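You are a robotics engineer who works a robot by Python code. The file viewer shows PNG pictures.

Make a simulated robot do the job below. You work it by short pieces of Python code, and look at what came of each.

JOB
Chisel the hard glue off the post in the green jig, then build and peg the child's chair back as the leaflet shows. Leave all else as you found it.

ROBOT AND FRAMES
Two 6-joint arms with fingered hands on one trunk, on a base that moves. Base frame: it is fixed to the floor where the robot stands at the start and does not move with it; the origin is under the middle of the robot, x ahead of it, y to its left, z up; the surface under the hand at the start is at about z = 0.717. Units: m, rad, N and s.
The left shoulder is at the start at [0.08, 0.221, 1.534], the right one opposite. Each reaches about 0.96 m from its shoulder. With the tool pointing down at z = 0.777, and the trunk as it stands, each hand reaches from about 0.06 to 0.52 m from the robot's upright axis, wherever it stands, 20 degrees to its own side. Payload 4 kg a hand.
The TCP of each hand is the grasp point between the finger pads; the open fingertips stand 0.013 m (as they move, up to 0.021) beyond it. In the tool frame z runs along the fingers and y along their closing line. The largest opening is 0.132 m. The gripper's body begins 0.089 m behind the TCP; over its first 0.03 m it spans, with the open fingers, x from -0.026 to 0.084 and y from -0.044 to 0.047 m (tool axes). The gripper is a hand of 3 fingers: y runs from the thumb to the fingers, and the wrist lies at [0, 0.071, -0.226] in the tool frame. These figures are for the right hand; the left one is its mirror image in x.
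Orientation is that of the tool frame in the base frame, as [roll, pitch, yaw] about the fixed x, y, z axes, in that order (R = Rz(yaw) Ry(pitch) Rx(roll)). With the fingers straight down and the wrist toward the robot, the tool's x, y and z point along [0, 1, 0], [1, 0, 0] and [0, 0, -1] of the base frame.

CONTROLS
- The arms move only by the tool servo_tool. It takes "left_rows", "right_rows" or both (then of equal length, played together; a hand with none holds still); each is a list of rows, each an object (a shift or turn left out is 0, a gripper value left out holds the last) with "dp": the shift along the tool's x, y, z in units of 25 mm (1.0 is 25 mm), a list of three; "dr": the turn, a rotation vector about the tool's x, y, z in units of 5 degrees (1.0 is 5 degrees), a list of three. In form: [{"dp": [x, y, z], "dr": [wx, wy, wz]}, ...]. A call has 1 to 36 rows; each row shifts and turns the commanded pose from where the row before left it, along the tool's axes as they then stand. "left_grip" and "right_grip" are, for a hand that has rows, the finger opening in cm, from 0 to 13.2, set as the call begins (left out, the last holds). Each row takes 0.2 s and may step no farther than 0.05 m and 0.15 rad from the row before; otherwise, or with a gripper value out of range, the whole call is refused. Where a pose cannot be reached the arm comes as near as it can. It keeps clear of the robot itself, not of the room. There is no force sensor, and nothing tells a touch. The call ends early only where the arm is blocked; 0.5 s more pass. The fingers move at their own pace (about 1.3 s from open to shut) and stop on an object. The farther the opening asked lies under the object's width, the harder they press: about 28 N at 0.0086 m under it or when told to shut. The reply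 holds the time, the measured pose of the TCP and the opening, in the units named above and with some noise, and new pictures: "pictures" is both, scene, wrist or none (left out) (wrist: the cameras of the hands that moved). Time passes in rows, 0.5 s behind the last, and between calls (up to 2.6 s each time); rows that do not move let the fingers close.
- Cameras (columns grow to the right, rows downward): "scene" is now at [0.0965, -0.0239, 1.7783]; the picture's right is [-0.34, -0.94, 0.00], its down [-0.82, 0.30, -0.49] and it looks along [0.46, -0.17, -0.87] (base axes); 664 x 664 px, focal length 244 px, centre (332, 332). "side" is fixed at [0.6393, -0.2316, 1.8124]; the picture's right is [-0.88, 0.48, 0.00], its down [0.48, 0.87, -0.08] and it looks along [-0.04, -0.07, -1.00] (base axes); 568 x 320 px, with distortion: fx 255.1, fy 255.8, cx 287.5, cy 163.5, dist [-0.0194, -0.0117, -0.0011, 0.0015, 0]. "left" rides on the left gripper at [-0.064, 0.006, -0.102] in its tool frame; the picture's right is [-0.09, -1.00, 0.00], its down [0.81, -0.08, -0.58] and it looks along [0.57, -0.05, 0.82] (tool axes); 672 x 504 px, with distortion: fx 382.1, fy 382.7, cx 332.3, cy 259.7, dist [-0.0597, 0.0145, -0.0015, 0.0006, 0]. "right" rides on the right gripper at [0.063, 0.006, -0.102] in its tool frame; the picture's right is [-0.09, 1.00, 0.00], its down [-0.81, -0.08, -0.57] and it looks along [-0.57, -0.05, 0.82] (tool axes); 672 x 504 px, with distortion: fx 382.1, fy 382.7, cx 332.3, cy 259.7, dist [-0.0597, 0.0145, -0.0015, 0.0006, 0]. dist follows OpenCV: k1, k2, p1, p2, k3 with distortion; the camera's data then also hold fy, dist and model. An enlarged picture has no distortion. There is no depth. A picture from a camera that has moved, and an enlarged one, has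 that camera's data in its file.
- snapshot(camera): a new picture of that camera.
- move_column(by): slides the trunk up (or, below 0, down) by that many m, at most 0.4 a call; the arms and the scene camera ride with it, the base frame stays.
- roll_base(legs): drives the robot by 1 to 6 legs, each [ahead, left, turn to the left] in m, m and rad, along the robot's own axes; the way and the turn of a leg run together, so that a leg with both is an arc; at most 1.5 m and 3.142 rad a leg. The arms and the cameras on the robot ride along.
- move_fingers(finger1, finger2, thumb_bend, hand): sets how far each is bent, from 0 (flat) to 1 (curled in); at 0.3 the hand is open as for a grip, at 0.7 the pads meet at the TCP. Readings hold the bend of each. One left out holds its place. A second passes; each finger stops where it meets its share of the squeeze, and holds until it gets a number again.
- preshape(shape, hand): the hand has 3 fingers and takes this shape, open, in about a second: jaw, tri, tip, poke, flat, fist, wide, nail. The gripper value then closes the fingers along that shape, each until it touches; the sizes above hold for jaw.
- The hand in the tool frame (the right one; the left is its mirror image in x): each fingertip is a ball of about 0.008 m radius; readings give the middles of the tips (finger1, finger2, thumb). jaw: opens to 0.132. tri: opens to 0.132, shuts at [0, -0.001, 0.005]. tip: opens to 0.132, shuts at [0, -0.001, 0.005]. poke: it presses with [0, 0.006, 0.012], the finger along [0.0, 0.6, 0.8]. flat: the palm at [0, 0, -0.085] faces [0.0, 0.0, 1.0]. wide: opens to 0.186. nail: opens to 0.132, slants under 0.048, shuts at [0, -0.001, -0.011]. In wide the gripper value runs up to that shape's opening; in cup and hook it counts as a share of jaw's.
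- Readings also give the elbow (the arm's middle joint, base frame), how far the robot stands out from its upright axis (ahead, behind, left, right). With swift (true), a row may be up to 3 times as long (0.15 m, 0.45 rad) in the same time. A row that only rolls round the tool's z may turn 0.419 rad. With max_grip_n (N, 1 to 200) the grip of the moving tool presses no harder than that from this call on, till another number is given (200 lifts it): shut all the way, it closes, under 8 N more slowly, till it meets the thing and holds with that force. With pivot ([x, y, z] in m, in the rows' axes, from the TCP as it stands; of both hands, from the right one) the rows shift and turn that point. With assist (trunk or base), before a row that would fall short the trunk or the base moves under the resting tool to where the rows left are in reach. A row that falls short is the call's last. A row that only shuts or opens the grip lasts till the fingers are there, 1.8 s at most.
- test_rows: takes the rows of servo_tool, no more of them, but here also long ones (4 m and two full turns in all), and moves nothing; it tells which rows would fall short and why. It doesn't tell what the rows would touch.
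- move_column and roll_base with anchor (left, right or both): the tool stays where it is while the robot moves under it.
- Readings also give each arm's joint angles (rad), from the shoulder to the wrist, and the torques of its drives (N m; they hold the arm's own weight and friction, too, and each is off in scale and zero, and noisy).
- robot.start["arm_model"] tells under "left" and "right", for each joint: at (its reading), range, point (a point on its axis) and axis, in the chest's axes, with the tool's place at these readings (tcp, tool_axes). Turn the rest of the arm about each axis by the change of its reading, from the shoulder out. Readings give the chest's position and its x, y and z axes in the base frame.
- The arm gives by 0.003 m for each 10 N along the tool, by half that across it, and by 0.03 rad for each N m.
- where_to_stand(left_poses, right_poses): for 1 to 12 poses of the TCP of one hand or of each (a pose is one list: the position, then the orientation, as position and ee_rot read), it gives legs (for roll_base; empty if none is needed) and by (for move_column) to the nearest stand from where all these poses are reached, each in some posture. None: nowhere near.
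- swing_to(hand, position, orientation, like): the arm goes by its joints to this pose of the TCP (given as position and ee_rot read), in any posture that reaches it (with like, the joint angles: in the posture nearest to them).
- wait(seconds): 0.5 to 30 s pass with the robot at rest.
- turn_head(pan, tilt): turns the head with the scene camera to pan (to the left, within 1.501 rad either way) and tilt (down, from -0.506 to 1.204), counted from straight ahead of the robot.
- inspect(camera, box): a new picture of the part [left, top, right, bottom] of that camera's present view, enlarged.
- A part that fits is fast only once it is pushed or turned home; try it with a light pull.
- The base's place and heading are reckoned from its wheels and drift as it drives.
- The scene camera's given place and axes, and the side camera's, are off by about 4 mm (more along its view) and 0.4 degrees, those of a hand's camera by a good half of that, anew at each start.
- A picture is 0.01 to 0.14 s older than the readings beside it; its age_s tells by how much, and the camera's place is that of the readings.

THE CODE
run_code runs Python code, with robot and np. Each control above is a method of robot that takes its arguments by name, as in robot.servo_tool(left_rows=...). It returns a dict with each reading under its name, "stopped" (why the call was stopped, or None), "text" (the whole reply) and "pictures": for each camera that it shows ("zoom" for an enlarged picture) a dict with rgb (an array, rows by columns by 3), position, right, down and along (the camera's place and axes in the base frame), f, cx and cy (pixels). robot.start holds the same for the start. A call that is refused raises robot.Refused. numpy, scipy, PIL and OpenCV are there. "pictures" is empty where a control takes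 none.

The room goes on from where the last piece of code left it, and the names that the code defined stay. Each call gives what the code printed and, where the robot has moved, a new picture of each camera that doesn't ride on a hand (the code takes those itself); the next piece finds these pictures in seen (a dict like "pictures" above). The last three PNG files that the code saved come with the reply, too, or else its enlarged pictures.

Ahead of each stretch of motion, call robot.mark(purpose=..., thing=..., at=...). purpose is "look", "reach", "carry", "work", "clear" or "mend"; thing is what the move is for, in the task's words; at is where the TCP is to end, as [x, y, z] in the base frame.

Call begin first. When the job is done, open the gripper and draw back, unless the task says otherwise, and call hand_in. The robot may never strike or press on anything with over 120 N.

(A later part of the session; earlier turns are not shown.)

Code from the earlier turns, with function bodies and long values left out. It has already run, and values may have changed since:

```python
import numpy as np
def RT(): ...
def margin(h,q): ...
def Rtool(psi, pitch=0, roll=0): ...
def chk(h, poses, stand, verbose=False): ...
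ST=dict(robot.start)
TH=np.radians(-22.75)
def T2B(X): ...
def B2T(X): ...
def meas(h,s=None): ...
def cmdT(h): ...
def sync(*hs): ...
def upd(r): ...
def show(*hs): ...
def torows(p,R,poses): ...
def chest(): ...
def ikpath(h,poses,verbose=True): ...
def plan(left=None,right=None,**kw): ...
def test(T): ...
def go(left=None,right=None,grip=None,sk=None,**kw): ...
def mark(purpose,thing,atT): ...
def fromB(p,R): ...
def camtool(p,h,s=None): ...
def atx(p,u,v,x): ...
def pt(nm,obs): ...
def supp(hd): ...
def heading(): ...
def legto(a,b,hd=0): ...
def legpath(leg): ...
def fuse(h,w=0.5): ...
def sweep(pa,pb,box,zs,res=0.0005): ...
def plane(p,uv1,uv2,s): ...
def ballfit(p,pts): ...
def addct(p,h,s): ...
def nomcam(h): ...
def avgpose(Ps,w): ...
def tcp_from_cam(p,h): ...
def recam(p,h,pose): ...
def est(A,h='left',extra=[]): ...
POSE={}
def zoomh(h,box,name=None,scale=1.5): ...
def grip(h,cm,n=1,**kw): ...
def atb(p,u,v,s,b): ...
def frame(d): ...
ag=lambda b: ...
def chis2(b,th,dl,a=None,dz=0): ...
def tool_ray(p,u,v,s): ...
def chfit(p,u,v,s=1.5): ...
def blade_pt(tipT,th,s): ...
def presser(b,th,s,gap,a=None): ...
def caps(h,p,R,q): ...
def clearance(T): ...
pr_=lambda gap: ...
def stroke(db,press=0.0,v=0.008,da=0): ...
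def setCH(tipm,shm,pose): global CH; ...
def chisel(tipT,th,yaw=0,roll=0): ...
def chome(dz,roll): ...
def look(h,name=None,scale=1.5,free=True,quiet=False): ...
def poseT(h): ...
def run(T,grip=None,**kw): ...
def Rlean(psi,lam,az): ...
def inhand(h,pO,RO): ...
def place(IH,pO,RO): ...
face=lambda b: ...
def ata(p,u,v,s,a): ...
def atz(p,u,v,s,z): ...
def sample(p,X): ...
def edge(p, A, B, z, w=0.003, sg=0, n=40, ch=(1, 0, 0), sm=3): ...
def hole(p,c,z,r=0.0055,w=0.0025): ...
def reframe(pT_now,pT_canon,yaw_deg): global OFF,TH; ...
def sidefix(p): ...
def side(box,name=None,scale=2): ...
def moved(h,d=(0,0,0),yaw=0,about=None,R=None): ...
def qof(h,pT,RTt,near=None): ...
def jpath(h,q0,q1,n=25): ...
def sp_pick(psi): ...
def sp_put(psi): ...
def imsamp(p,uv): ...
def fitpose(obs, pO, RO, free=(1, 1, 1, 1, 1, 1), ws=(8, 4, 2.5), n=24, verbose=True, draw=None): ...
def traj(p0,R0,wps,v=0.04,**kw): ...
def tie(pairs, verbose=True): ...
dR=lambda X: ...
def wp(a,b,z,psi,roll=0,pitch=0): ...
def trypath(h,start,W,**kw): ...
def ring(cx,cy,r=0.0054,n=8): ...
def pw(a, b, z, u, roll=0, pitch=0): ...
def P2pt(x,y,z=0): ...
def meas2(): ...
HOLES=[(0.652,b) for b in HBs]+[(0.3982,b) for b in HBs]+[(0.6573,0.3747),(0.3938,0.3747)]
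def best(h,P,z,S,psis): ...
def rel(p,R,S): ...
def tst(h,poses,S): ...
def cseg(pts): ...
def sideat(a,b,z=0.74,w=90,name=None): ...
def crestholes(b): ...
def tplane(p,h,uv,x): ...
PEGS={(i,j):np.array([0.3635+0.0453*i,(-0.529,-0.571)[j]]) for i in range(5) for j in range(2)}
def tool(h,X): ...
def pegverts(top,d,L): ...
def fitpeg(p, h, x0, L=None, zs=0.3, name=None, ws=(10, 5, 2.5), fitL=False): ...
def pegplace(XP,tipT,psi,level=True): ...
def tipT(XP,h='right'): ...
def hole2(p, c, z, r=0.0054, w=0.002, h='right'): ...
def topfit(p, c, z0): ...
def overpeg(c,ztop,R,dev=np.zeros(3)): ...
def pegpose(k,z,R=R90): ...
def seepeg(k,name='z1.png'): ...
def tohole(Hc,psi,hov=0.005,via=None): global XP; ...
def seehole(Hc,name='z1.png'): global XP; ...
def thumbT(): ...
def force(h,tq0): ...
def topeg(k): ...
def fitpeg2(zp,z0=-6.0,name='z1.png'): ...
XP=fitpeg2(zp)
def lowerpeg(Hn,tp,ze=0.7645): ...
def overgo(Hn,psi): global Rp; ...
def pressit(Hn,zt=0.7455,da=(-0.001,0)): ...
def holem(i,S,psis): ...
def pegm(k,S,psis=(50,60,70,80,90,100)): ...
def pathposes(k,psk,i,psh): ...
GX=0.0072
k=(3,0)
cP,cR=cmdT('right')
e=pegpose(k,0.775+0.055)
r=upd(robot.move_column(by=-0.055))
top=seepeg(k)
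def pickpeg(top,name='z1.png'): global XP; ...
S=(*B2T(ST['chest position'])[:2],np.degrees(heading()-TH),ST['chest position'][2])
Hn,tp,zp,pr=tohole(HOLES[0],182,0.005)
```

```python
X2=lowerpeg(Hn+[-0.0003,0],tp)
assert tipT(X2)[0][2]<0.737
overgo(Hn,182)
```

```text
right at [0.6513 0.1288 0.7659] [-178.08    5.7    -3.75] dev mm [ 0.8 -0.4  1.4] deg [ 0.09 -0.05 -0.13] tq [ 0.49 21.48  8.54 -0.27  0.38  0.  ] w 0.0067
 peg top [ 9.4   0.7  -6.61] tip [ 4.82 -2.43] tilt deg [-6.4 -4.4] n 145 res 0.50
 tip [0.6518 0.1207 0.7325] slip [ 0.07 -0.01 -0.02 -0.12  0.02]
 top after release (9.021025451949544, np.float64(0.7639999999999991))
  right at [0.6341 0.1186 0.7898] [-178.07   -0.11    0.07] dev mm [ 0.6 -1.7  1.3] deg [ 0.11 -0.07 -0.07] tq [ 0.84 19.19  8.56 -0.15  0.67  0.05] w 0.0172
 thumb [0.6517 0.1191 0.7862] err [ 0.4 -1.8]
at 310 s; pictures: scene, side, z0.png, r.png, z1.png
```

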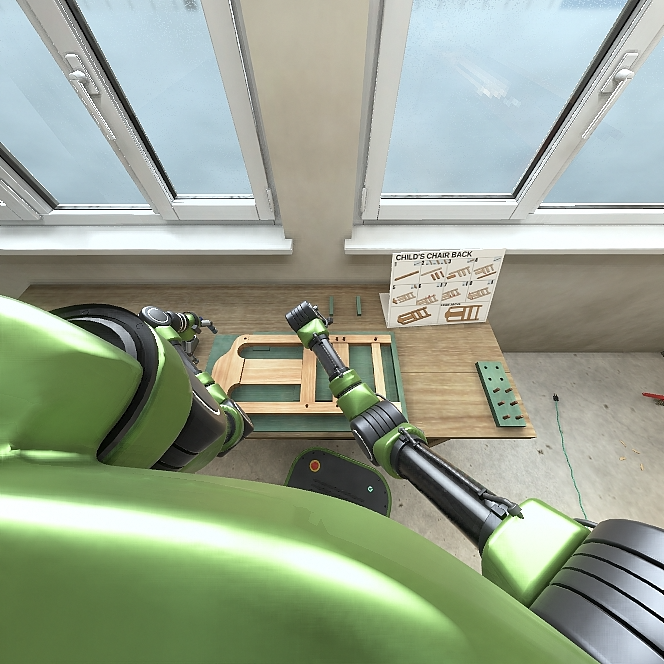

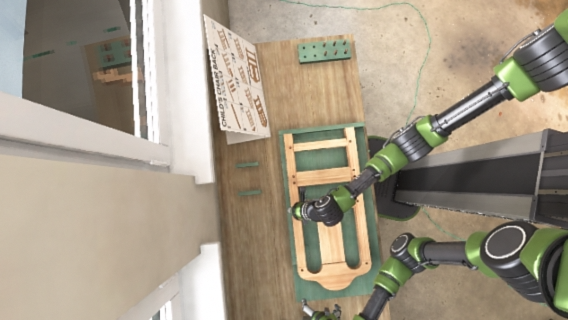

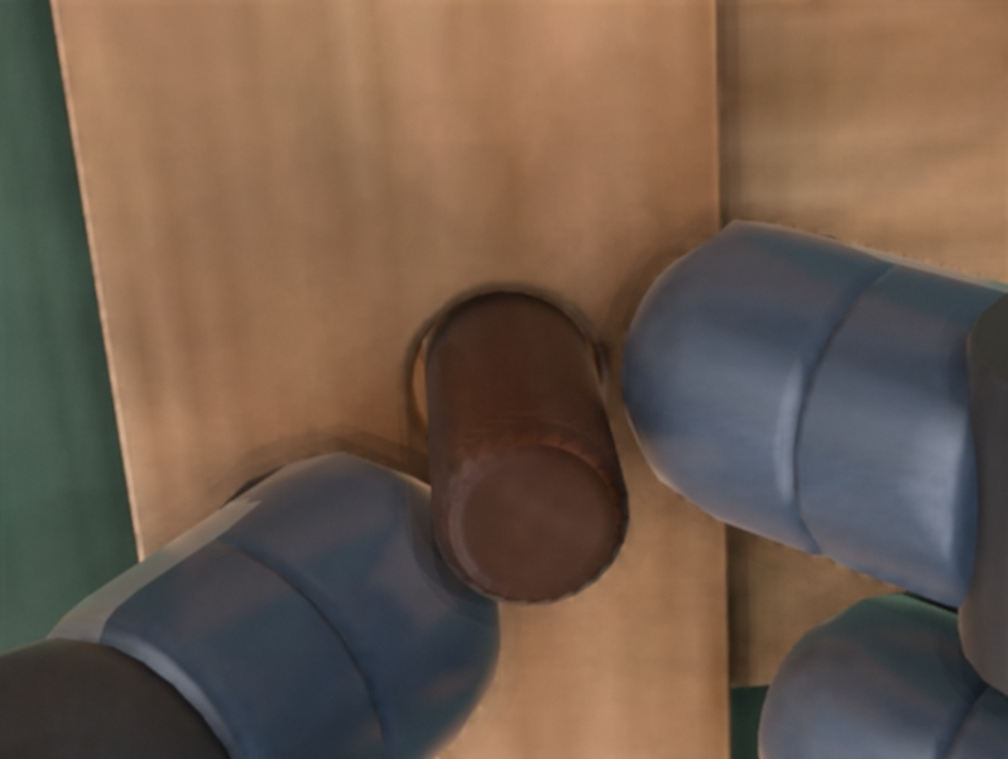

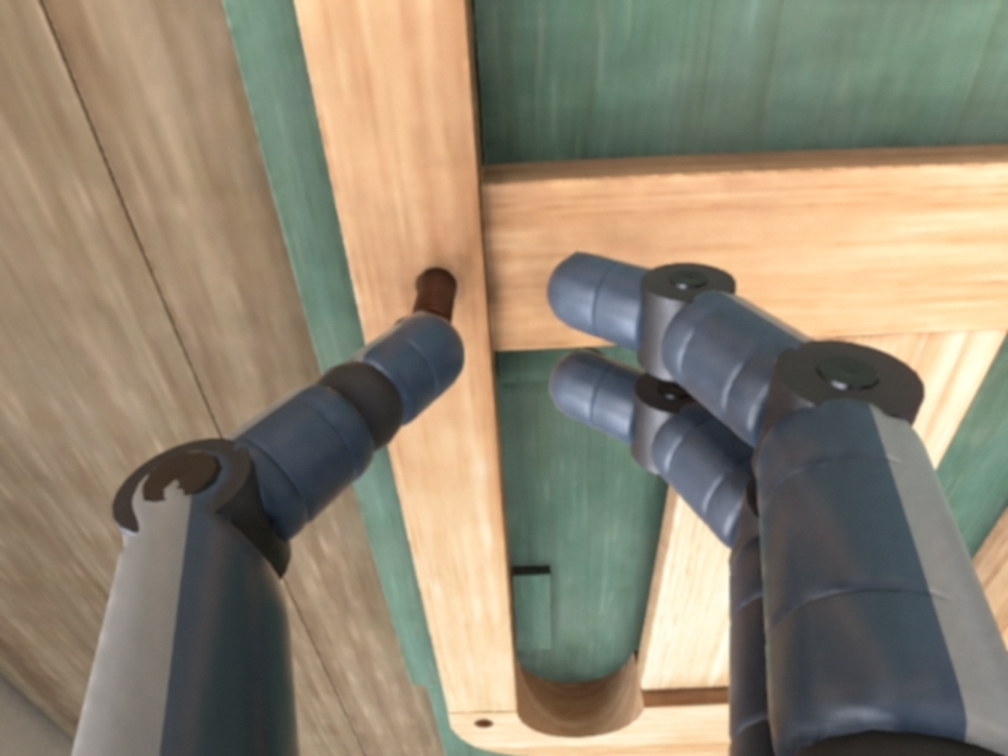

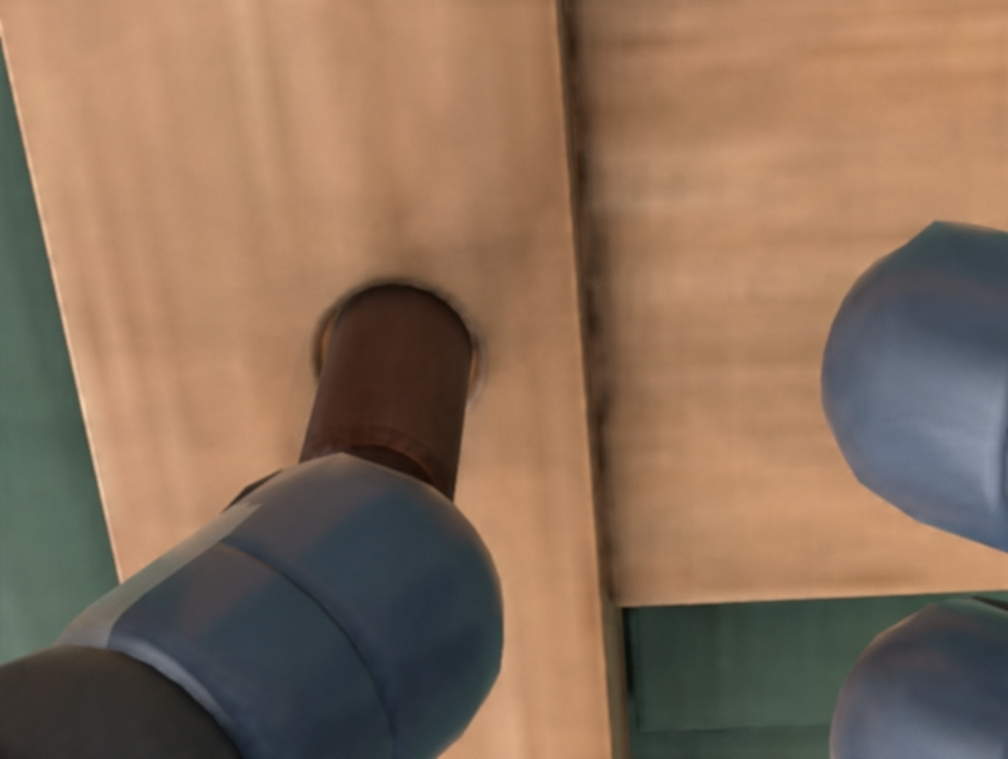

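```python
zp=pressit(Hn,0.7455,(-0.0015,0.0003))
```

```text
right at [0.6371 0.1212 0.7737] [-178.23   -0.01    1.66] dev mm [ 5.1  0.6 15.2] deg [ 0.06 -1.66 -0.23] tq [-4.1   1.68 -3.3   2.55 -0.83  0.72] w 0.0184
  thumb [0.6507 0.1216 0.7716] [0.0, -0.0135, 0.0025] dtq [ -4.94 -17.51 -11.86   2.7   -1.5    0.67]
at 312 s; pictures: scene, side, z1.png
```

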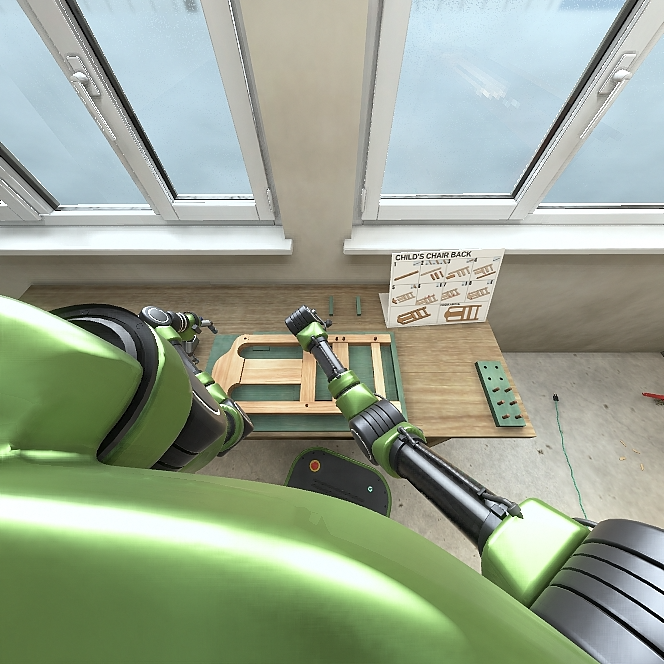

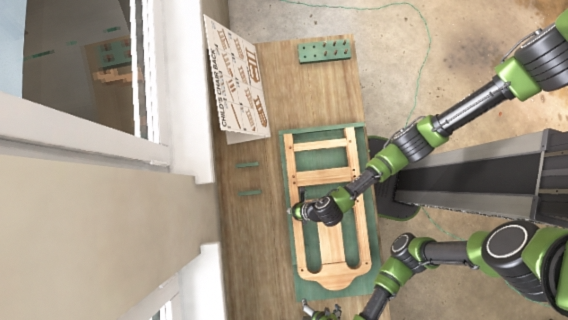

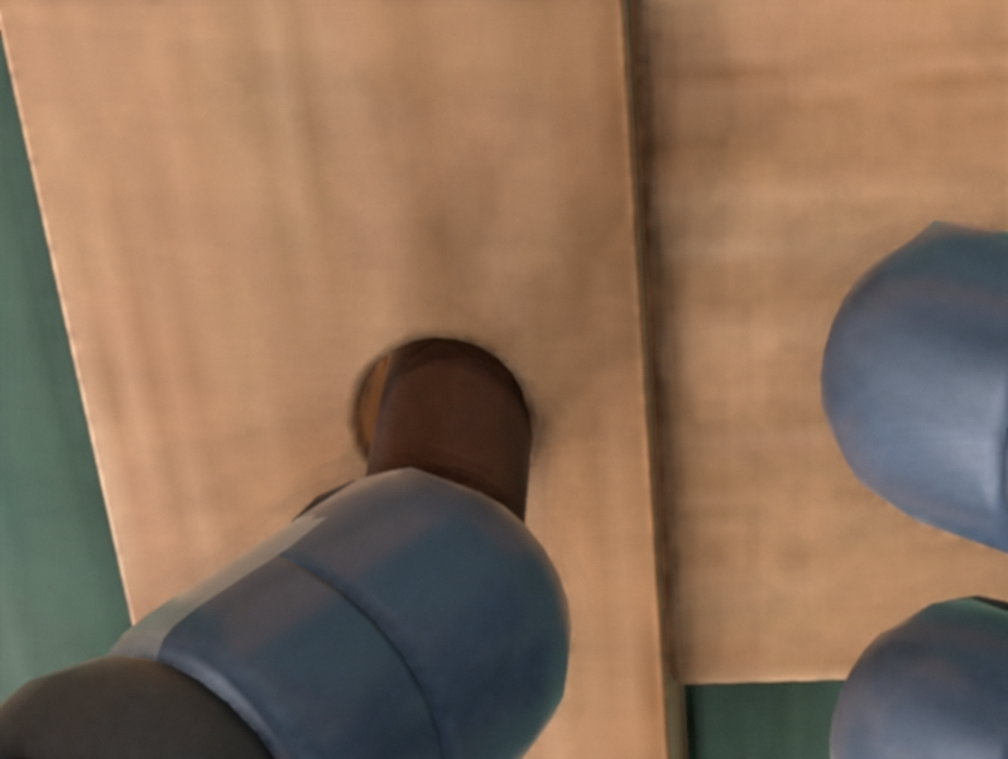

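```python
k=(2,1); topeg(k); top=seepeg(k,'z0.png')
assert np.linalg.norm(top-PEGS[k])<0.0025
zp=pickpeg(top)
S=(*B2T(ST['chest position'])[:2],np.degrees(heading()-TH),ST['chest position'][2])
for ps_ in (110,120,130,140,150):
    tg=pegplace(XP,[*HOLES[7],0.753],ps_); pp=overpeg(HOLES[7],0.745,Rtool(ps_))
    P_=[(tg[0]+[0,0,0.035],tg[1]),(tg[0]-[0,0,0.023],tg[1]),(pp[0]+[0,0,0.035],pp[1]),pp]
    m=chk('right',P_,S); print(ps_,round(m[0],2),np.round(m[1][1],2),np.round(margin('right',m[1][1]),2),tst('right',P_,S)[:100])
```

```text
right at [ 0.4623 -0.5693  0.7706] [90.11  0.37 -0.21] dev mm [ 1.2  2.6 -1.4] deg [0.2  0.37 0.11] tq [ 0.35 15.    8.6  -0.4   0.44  0.07] w 0.0176
 peg top [ 0.4539 -0.5715] in tool [ 8.1 -1.8 20.4]
  right at [ 0.4628 -0.5718  0.7481] [90.09  0.38 -0.21] dev mm [ 1.7 -0.3  0.7] deg [0.04 0.08 0.  ] tq [ 1.09 15.85  8.8  -0.29  0.36  0.  ] w 0.0176
  peg in tool [ 8.6  0.3 -2.9]
  [[0.0117, 0.0111, 0.0057], [-0.0123, 0.0174, 0.005], [-0.0012, -0.0092, 0.0038]] [0.68, 0.65, 0.71]
  right at [ 0.4632 -0.5733  0.8007] [90.08  0.3  -0.21] dev mm [ 0.7 -1.6  0.7] deg [ 0.01 -0.07 -0.01] tq [ 0.68 14.98  8.59 -0.34  0.37  0.  ] w 0.0073
 peg top [ 8.48  0.58 -5.24] tip [ 4.83 -1.15] tilt deg [-5.1 -2.4] n 136 res 0.32
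110 -0.0 [-0.71 -0.05  1.91 -0.69 -1.88 -1.8 ] [1.15 1.1  0.65 2.17 0.13 1.2 ] ok
120 0.09 [-0.73 -0.08  1.94 -0.68 -1.78 -1.93] [1.14 1.08 0.62 2.19 0.22 1.08] ok
130 0.18 [-0.73 -0.11  1.97 -0.65 -1.68 -2.05] [1.13 1.04 0.59 2.21 0.32 0.95] ok
140 0.28 [-0.73 -0.14  2.   -0.61 -1.59 -2.19] [1.13 1.01 0.56 2.26 0.42 0.81] ok
150 0.37 [-0.73 -0.17  2.03 -0.55 -1.49 -2.33] [1.14 0.98 0.53 2.31 0.52 0.67] ok
at 321 s; pictures: scene, side, z0.png, z1.png
```

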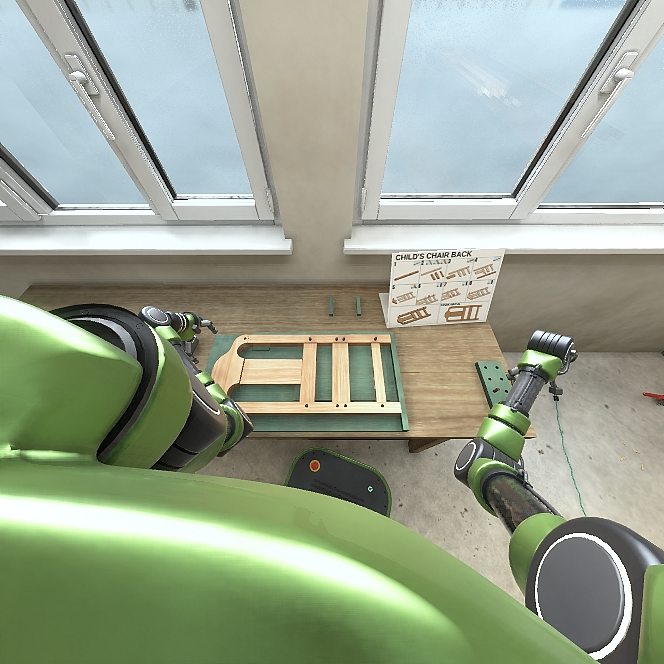

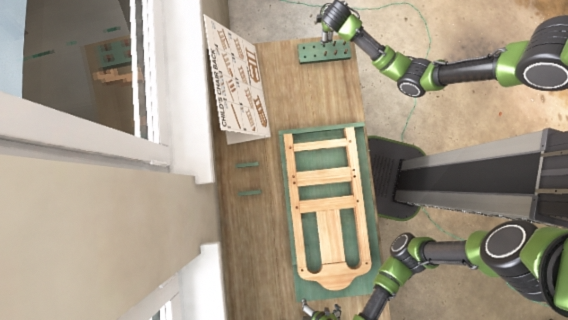

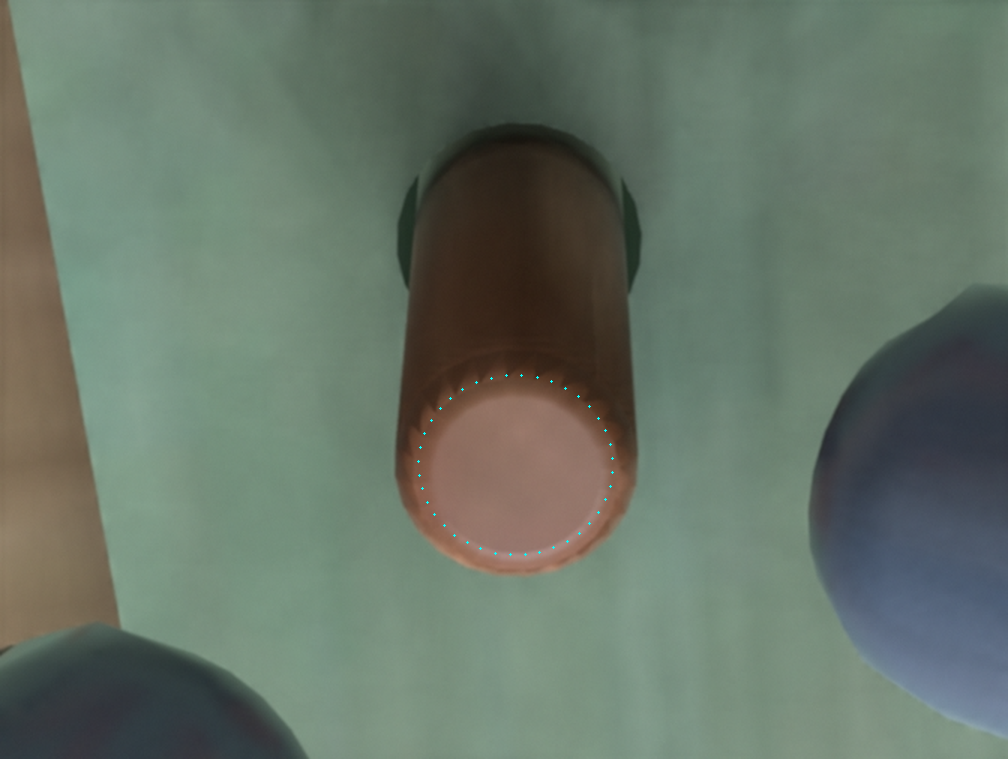

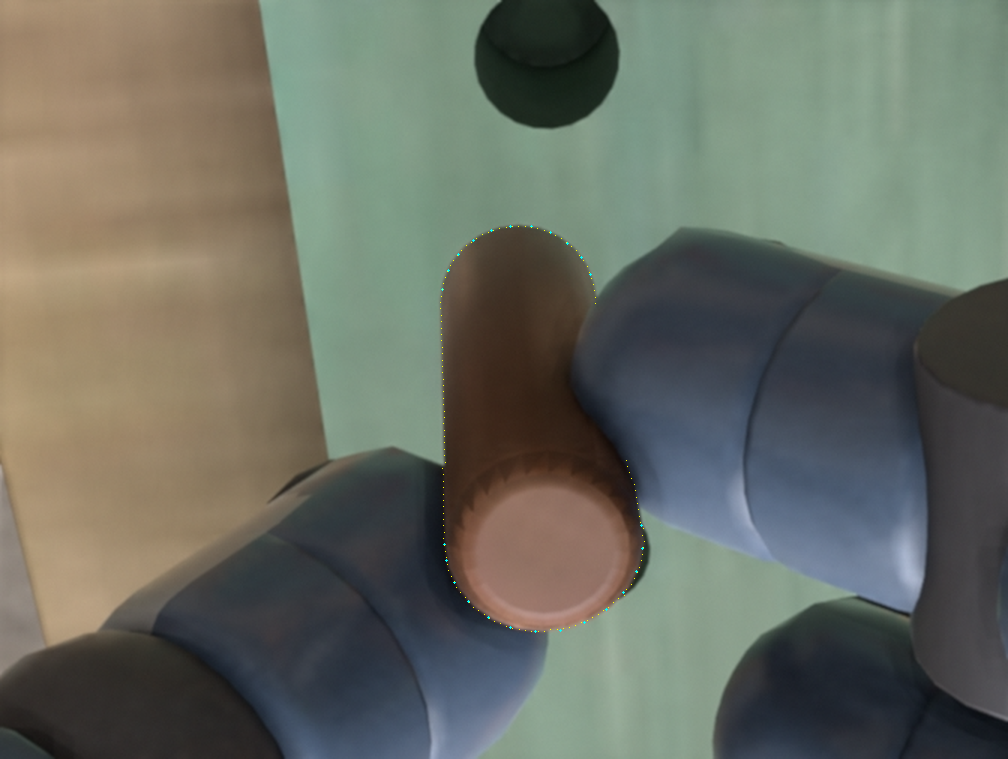

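```python
DH=np.array([-0.0005,-0.0012])
Hn,tp,zp,pr=tohole(HOLES[7],135,0.005)
```

```text
right at [ 0.4016 -0.1224  0.7863] [135.31   5.36  -2.15] dev mm [-2.   1.4 -1.7] deg [-0.37 -0.01  0.22] tq [ 0.86  5.94  7.67 -0.42  0.41  0.06] w 0.0073
 peg top [ 8.34  0.65 -5.23] tip [ 4.66 -1.32] tilt deg [-5.1 -2.8] n 139 res 0.33
 hole [ 0.399  -0.1288] 6.04 tip [ 0.3963 -0.1282  0.7516] err mm [-2.7  0.5] axis [ 0.3 -0.5]
at 324 s; pictures: scene, side, r.png, z1.png
```

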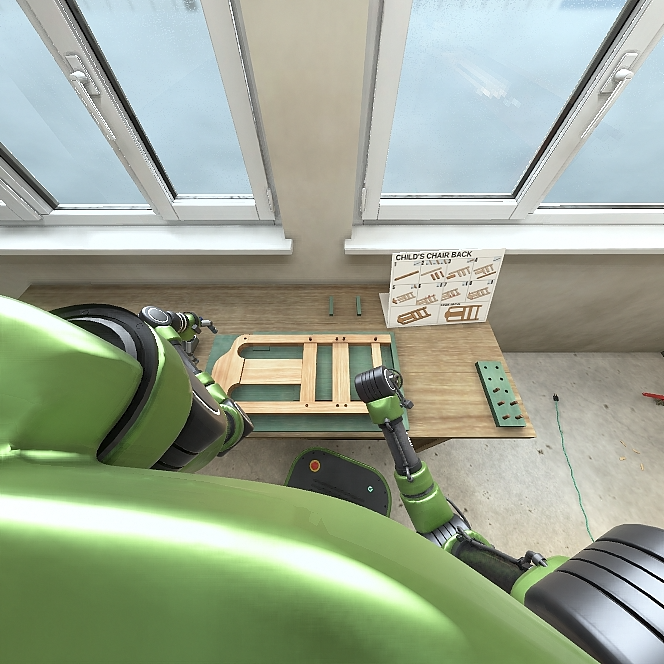

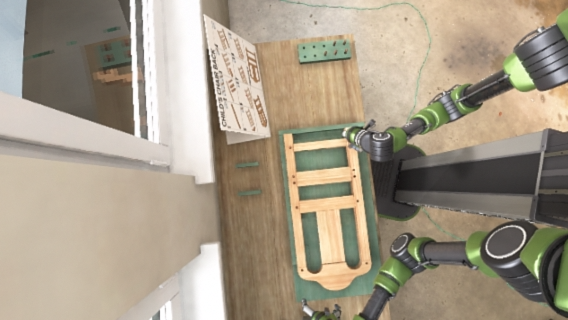

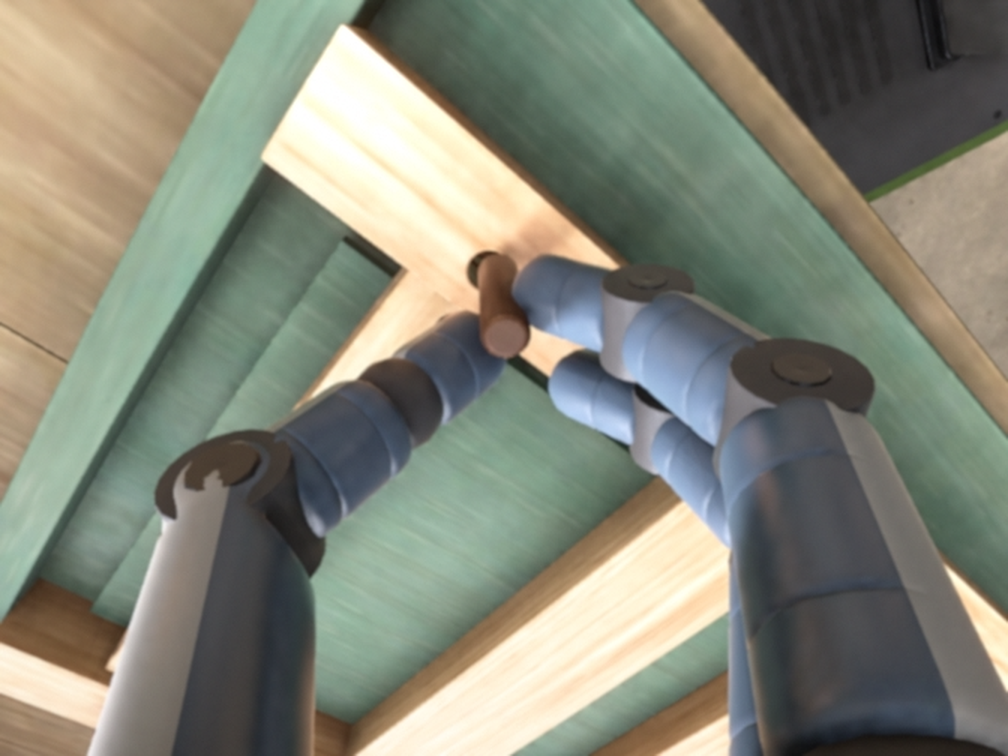

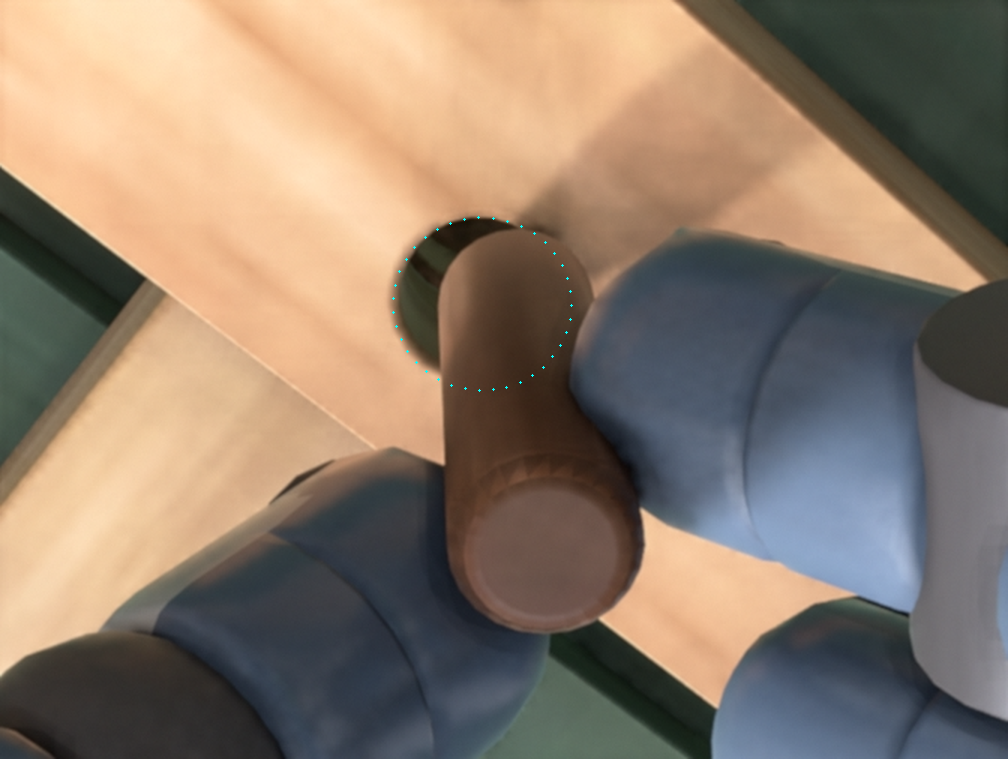

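```python
def lowerpeg(Hn,tp,ze=0.7645,dz0=-0.002):
    d=Hn-tp[:2]; cP,cR=cmdT('right'); e=np.array([cP[0]+d[0],cP[1]+d[1],ze]); mark('work','peg',e)
    if np.linalg.norm(d)>0.0018: dz0=0.0
    m1=moved('right',(d[0],d[1],dz0))
    T1=plan(right=[m1],v=0.004)['right']; T2=traj(*T1[-1],[(T2B(e),RT()@cR)],v=0.005)
    T={'right':list(T1)+list(T2)}; qs=ikpath('right',T['right'],False); assert qs is not None
    run(T)
    pr=look('right','r.png',free=False); zp=zoomh('right',[280,130,380,260],'z1.png')
    X2=fitpeg(zp,'right',XP,zs=0.5,ws=(8,4,2.5)); print(' tip',tipT(X2)[0],'slip',np.round(X2-XP,2)); return X2
X2=lowerpeg(Hn,tp,0.7655)
```

```text
right at [ 0.405  -0.1236  0.7654] [135.25   5.36  -2.28] dev mm [ 0.4 -0.5 -0.1] deg [ 0.02  0.09 -0.03] tq [ 0.89  6.45  7.81 -0.41  0.53  0.09] w 0.0073
 peg top [ 8.28  0.61 -5.26] tip [ 4.33 -1.4 ] tilt deg [-5.5 -2.8] n 138 res 0.51
 tip [ 0.3996 -0.129   0.7304] slip [-0.06 -0.04 -0.03 -0.33 -0.07]
at 326 s; pictures: scene, side, r.png, z1.png
```

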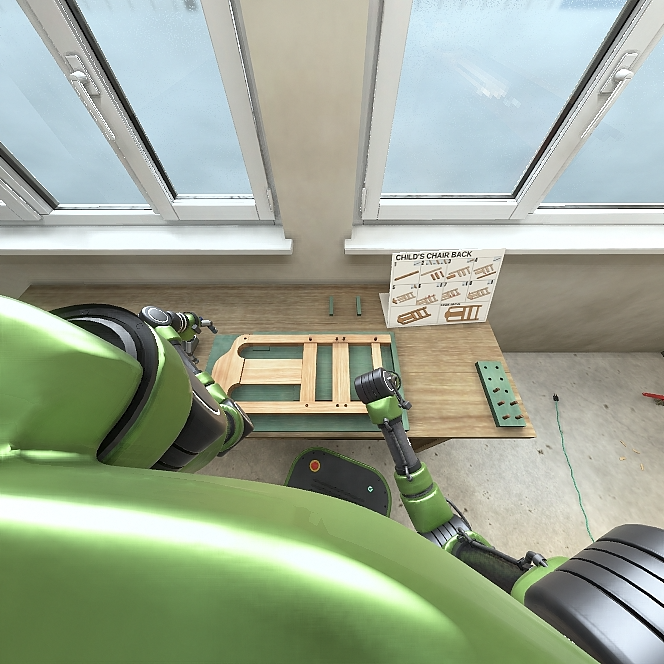

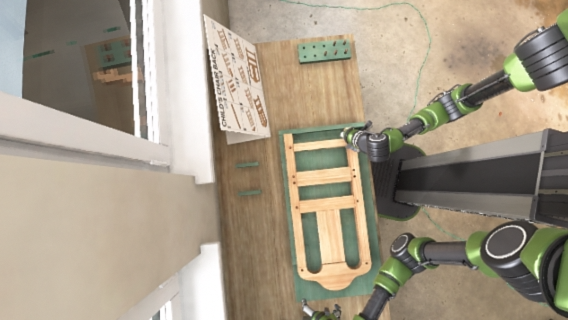

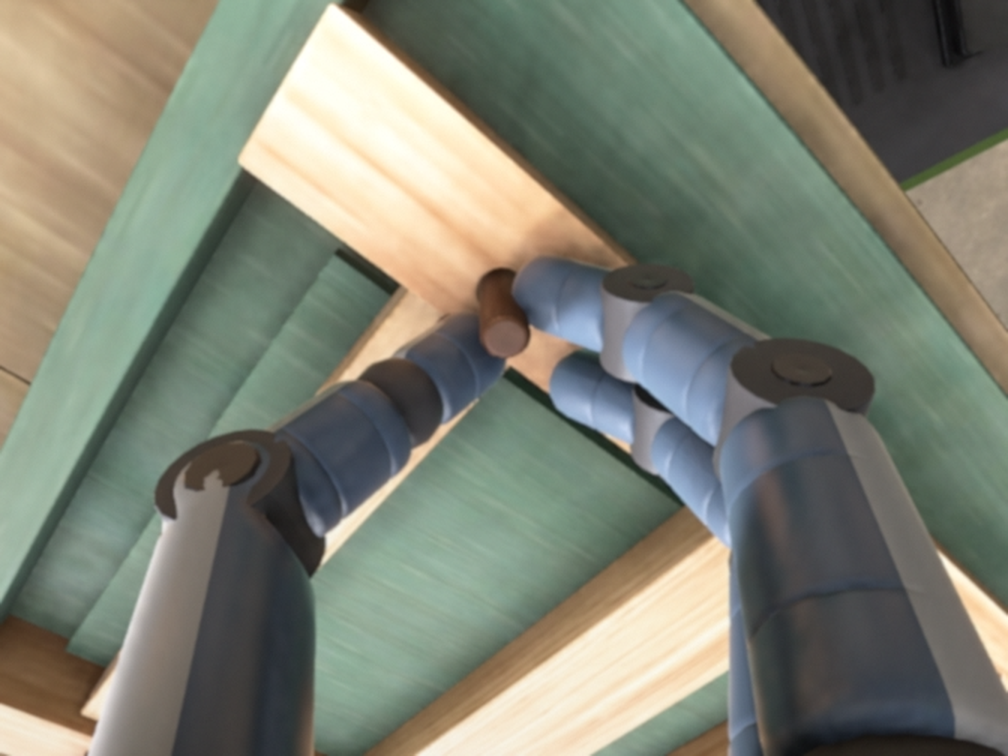

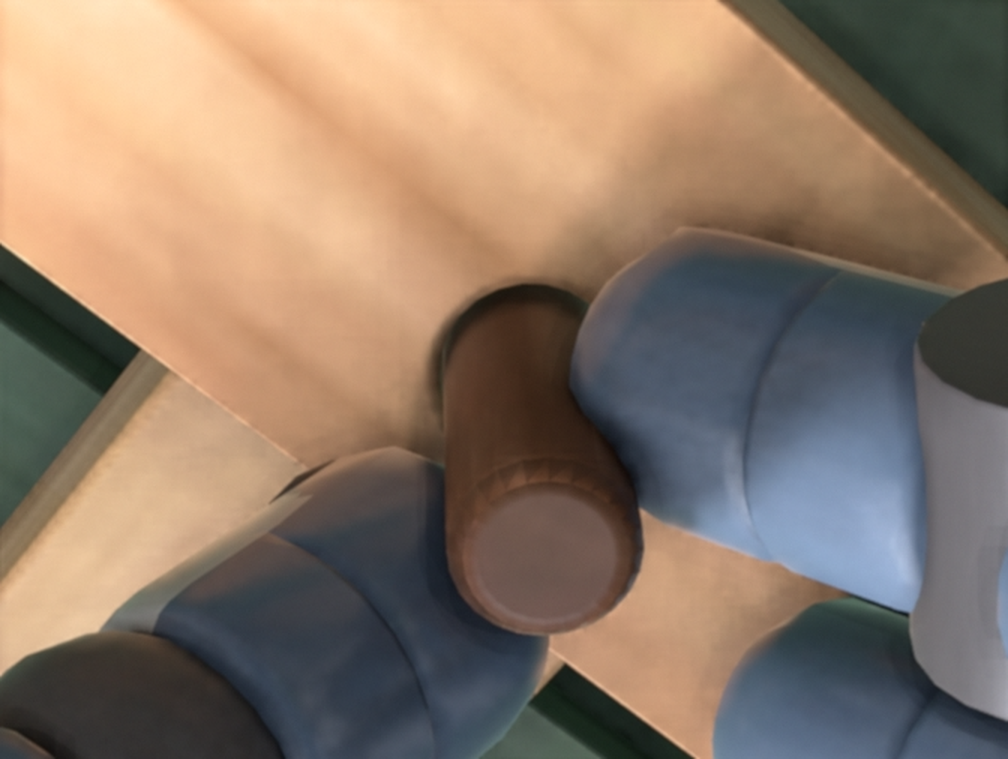

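```python
overgo(Hn,135)
err=thumbT()[:2]-Hn; assert np.linalg.norm(err)<0.003
zp=pressit(Hn,0.753,(-0.0005,0))
```

```text
top after release (29.227352921761387, np.float64(0.7774999999999976))
  right at [ 0.3862 -0.1172  0.7894] [135.     0.24   0.06] dev mm [-0.2 -1.   0.9] deg [-0.21  0.12  0.  ] tq [ 0.49  4.54  8.33 -0.37  0.5   0.05] w 0.0184
 thumb [ 0.3987 -0.1294  0.7854] err [-0.3 -0.6]
  right at [ 0.388  -0.1165  0.7749] [134.98  -0.3    1.12] dev mm [ 2.1 -0.3  8.9] deg [-0.58 -1.   -0.02] tq [-0.99 -1.56 -0.88  2.38 -0.06  0.43] w 0.0186
  thumb [ 0.3984 -0.1274  0.7717] [0.0004, -0.015, 0.0035] dtq [-1.48 -6.1  -9.21  2.75 -0.56  0.38]
at 330 s; pictures: scene, side, z0.png, r.png, z1.png
```

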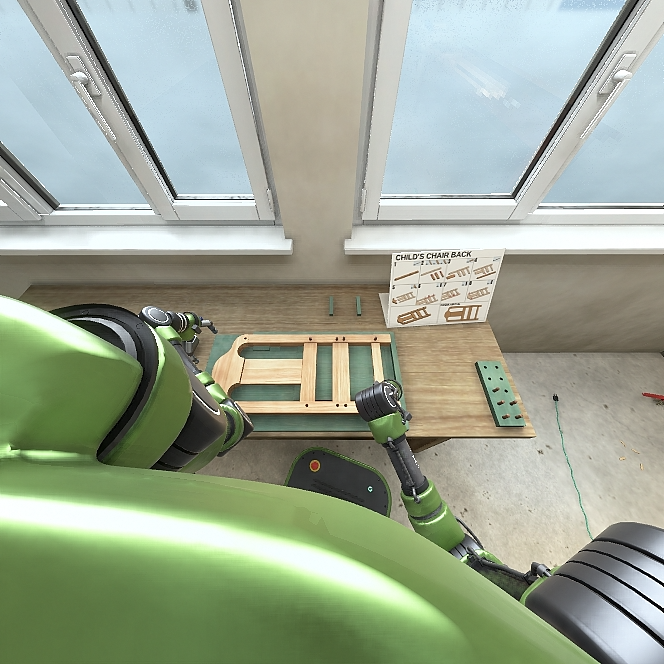

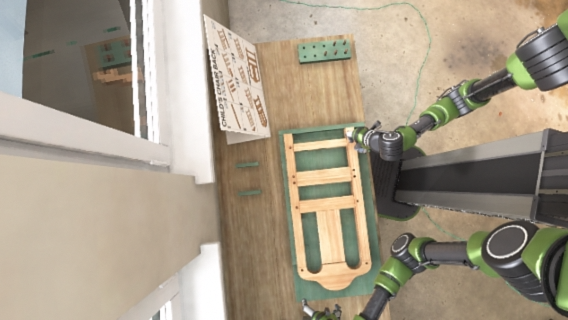

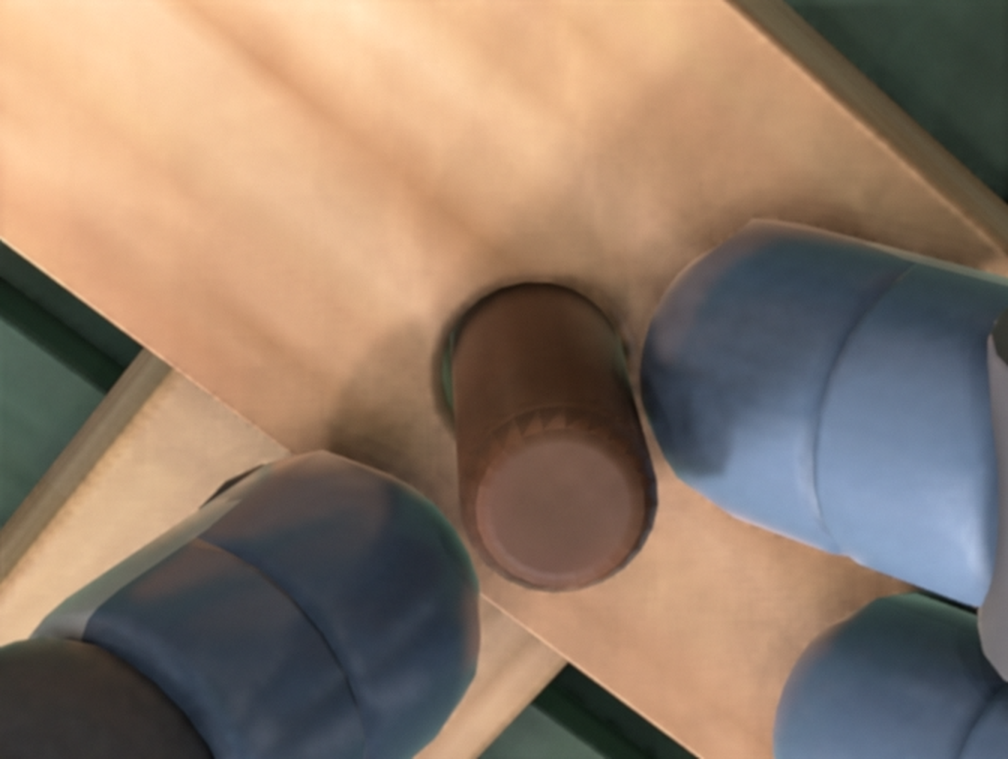

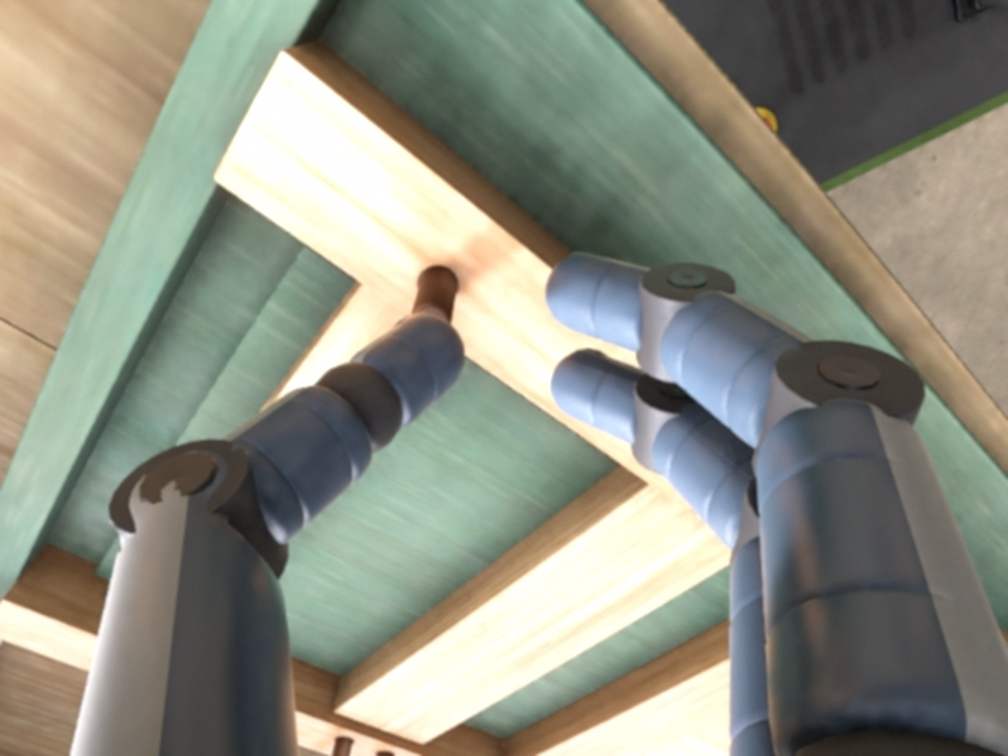

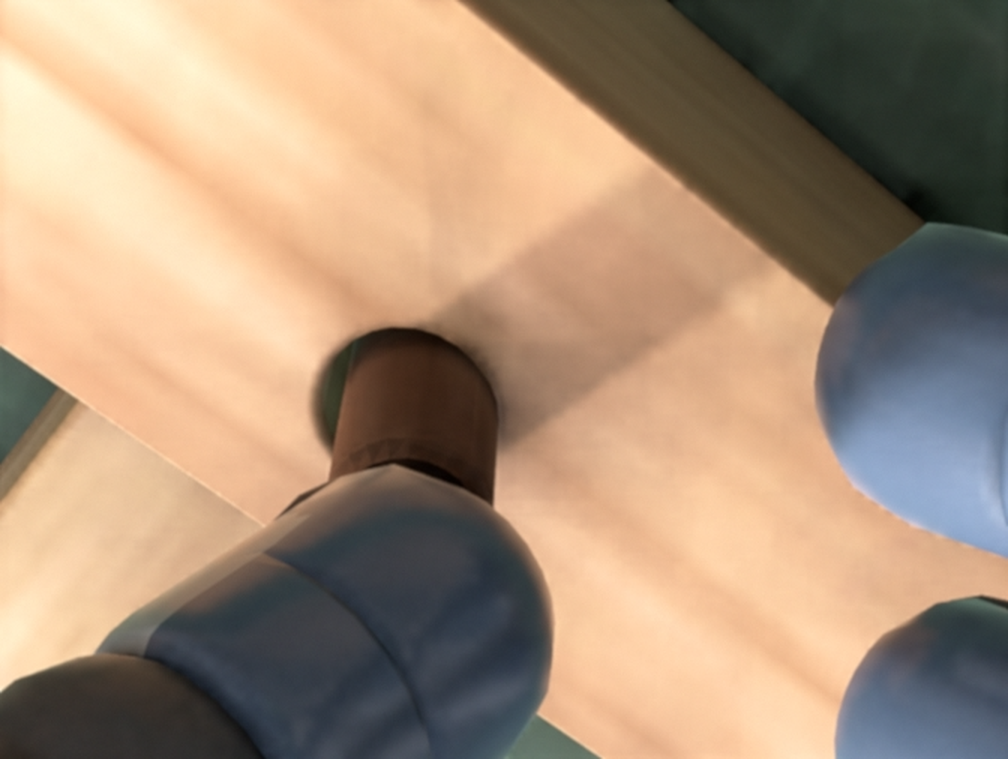

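```python
def fetch(k):
    global top,zp,S
    topeg(k); top=seepeg(k,'z0.png')
    assert np.linalg.norm(top-PEGS[k])<0.0025
    zp=pickpeg(top,'z2.png')
    assert 5.5<XP[0]<11.5 and -1.5<XP[1]<4 and 2<XP[3]<8,'odd grip'
    S=(*B2T(ST['chest position'])[:2],np.degrees(heading()-TH),ST['chest position'][2])
fetch((2,0))
DH=np.array([0.0012,-0.0015])
Hn,tp,zp,pr=tohole(HOLES[6],150,0.0065)
```

```text
right at [ 0.4604 -0.5296  0.7676] [89.79 -0.09 -0.42] dev mm [-1.  -0.1 -4.4] deg [ 0.42 -0.09 -0.21] tq [ 0.62 13.35  8.48 -0.46  0.5   0.08] w 0.0183
 peg top [ 0.4555 -0.5291] in tool [ 5.1  0.4 17.8]
  right at [ 0.4632 -0.5301  0.7501] [89.79 -0.21 -0.19] dev mm [ 0.5 -1.   2.6] deg [-0.17 -0.14 -0.04] tq [ 0.9  13.57  8.21 -0.44  0.5   0.07] w 0.0183
  peg in tool [ 7.6  0.8 -1.3]
  [[0.011, 0.01, 0.006], [-0.0121, 0.0164, 0.0048], [-0.0004, -0.009, 0.0046]] [0.69, 0.64, 0.7]
  right at [ 0.4634 -0.5288  0.8019] [89.79 -0.23 -0.22] dev mm [0.3 1.1 0.2] deg [ 0.01 -0.04 -0.  ] tq [ 0.51 14.8   8.58 -0.38  0.4  -0.01] w 0.0068
 peg top [ 8.59  0.76 -3.41] tip [ 4.71 -2.44] tilt deg [-5.4 -4.5] n 143 res 0.27
  right at [ 0.4039 -0.0024  0.7898] [150.12   5.53  -4.46] dev mm [ 0.  -1.3 -1.5] deg [-0.12  0.02 -0.09] tq [ 0.6   8.63  8.14 -0.31  0.2   0.  ] w 0.0069
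 peg top [ 8.46  0.83 -3.42] tip [ 4.55 -2.61] tilt deg [-5.5 -4.8] n 141 res 0.26
 hole [ 0.3986 -0.0086] 5.48 tip [ 0.3996 -0.0091  0.7533] err mm [ 1.  -0.5] axis [ 0.3 -0.2]
at 340 s; pictures: scene, side, z2.png, r.png, z1.png
```

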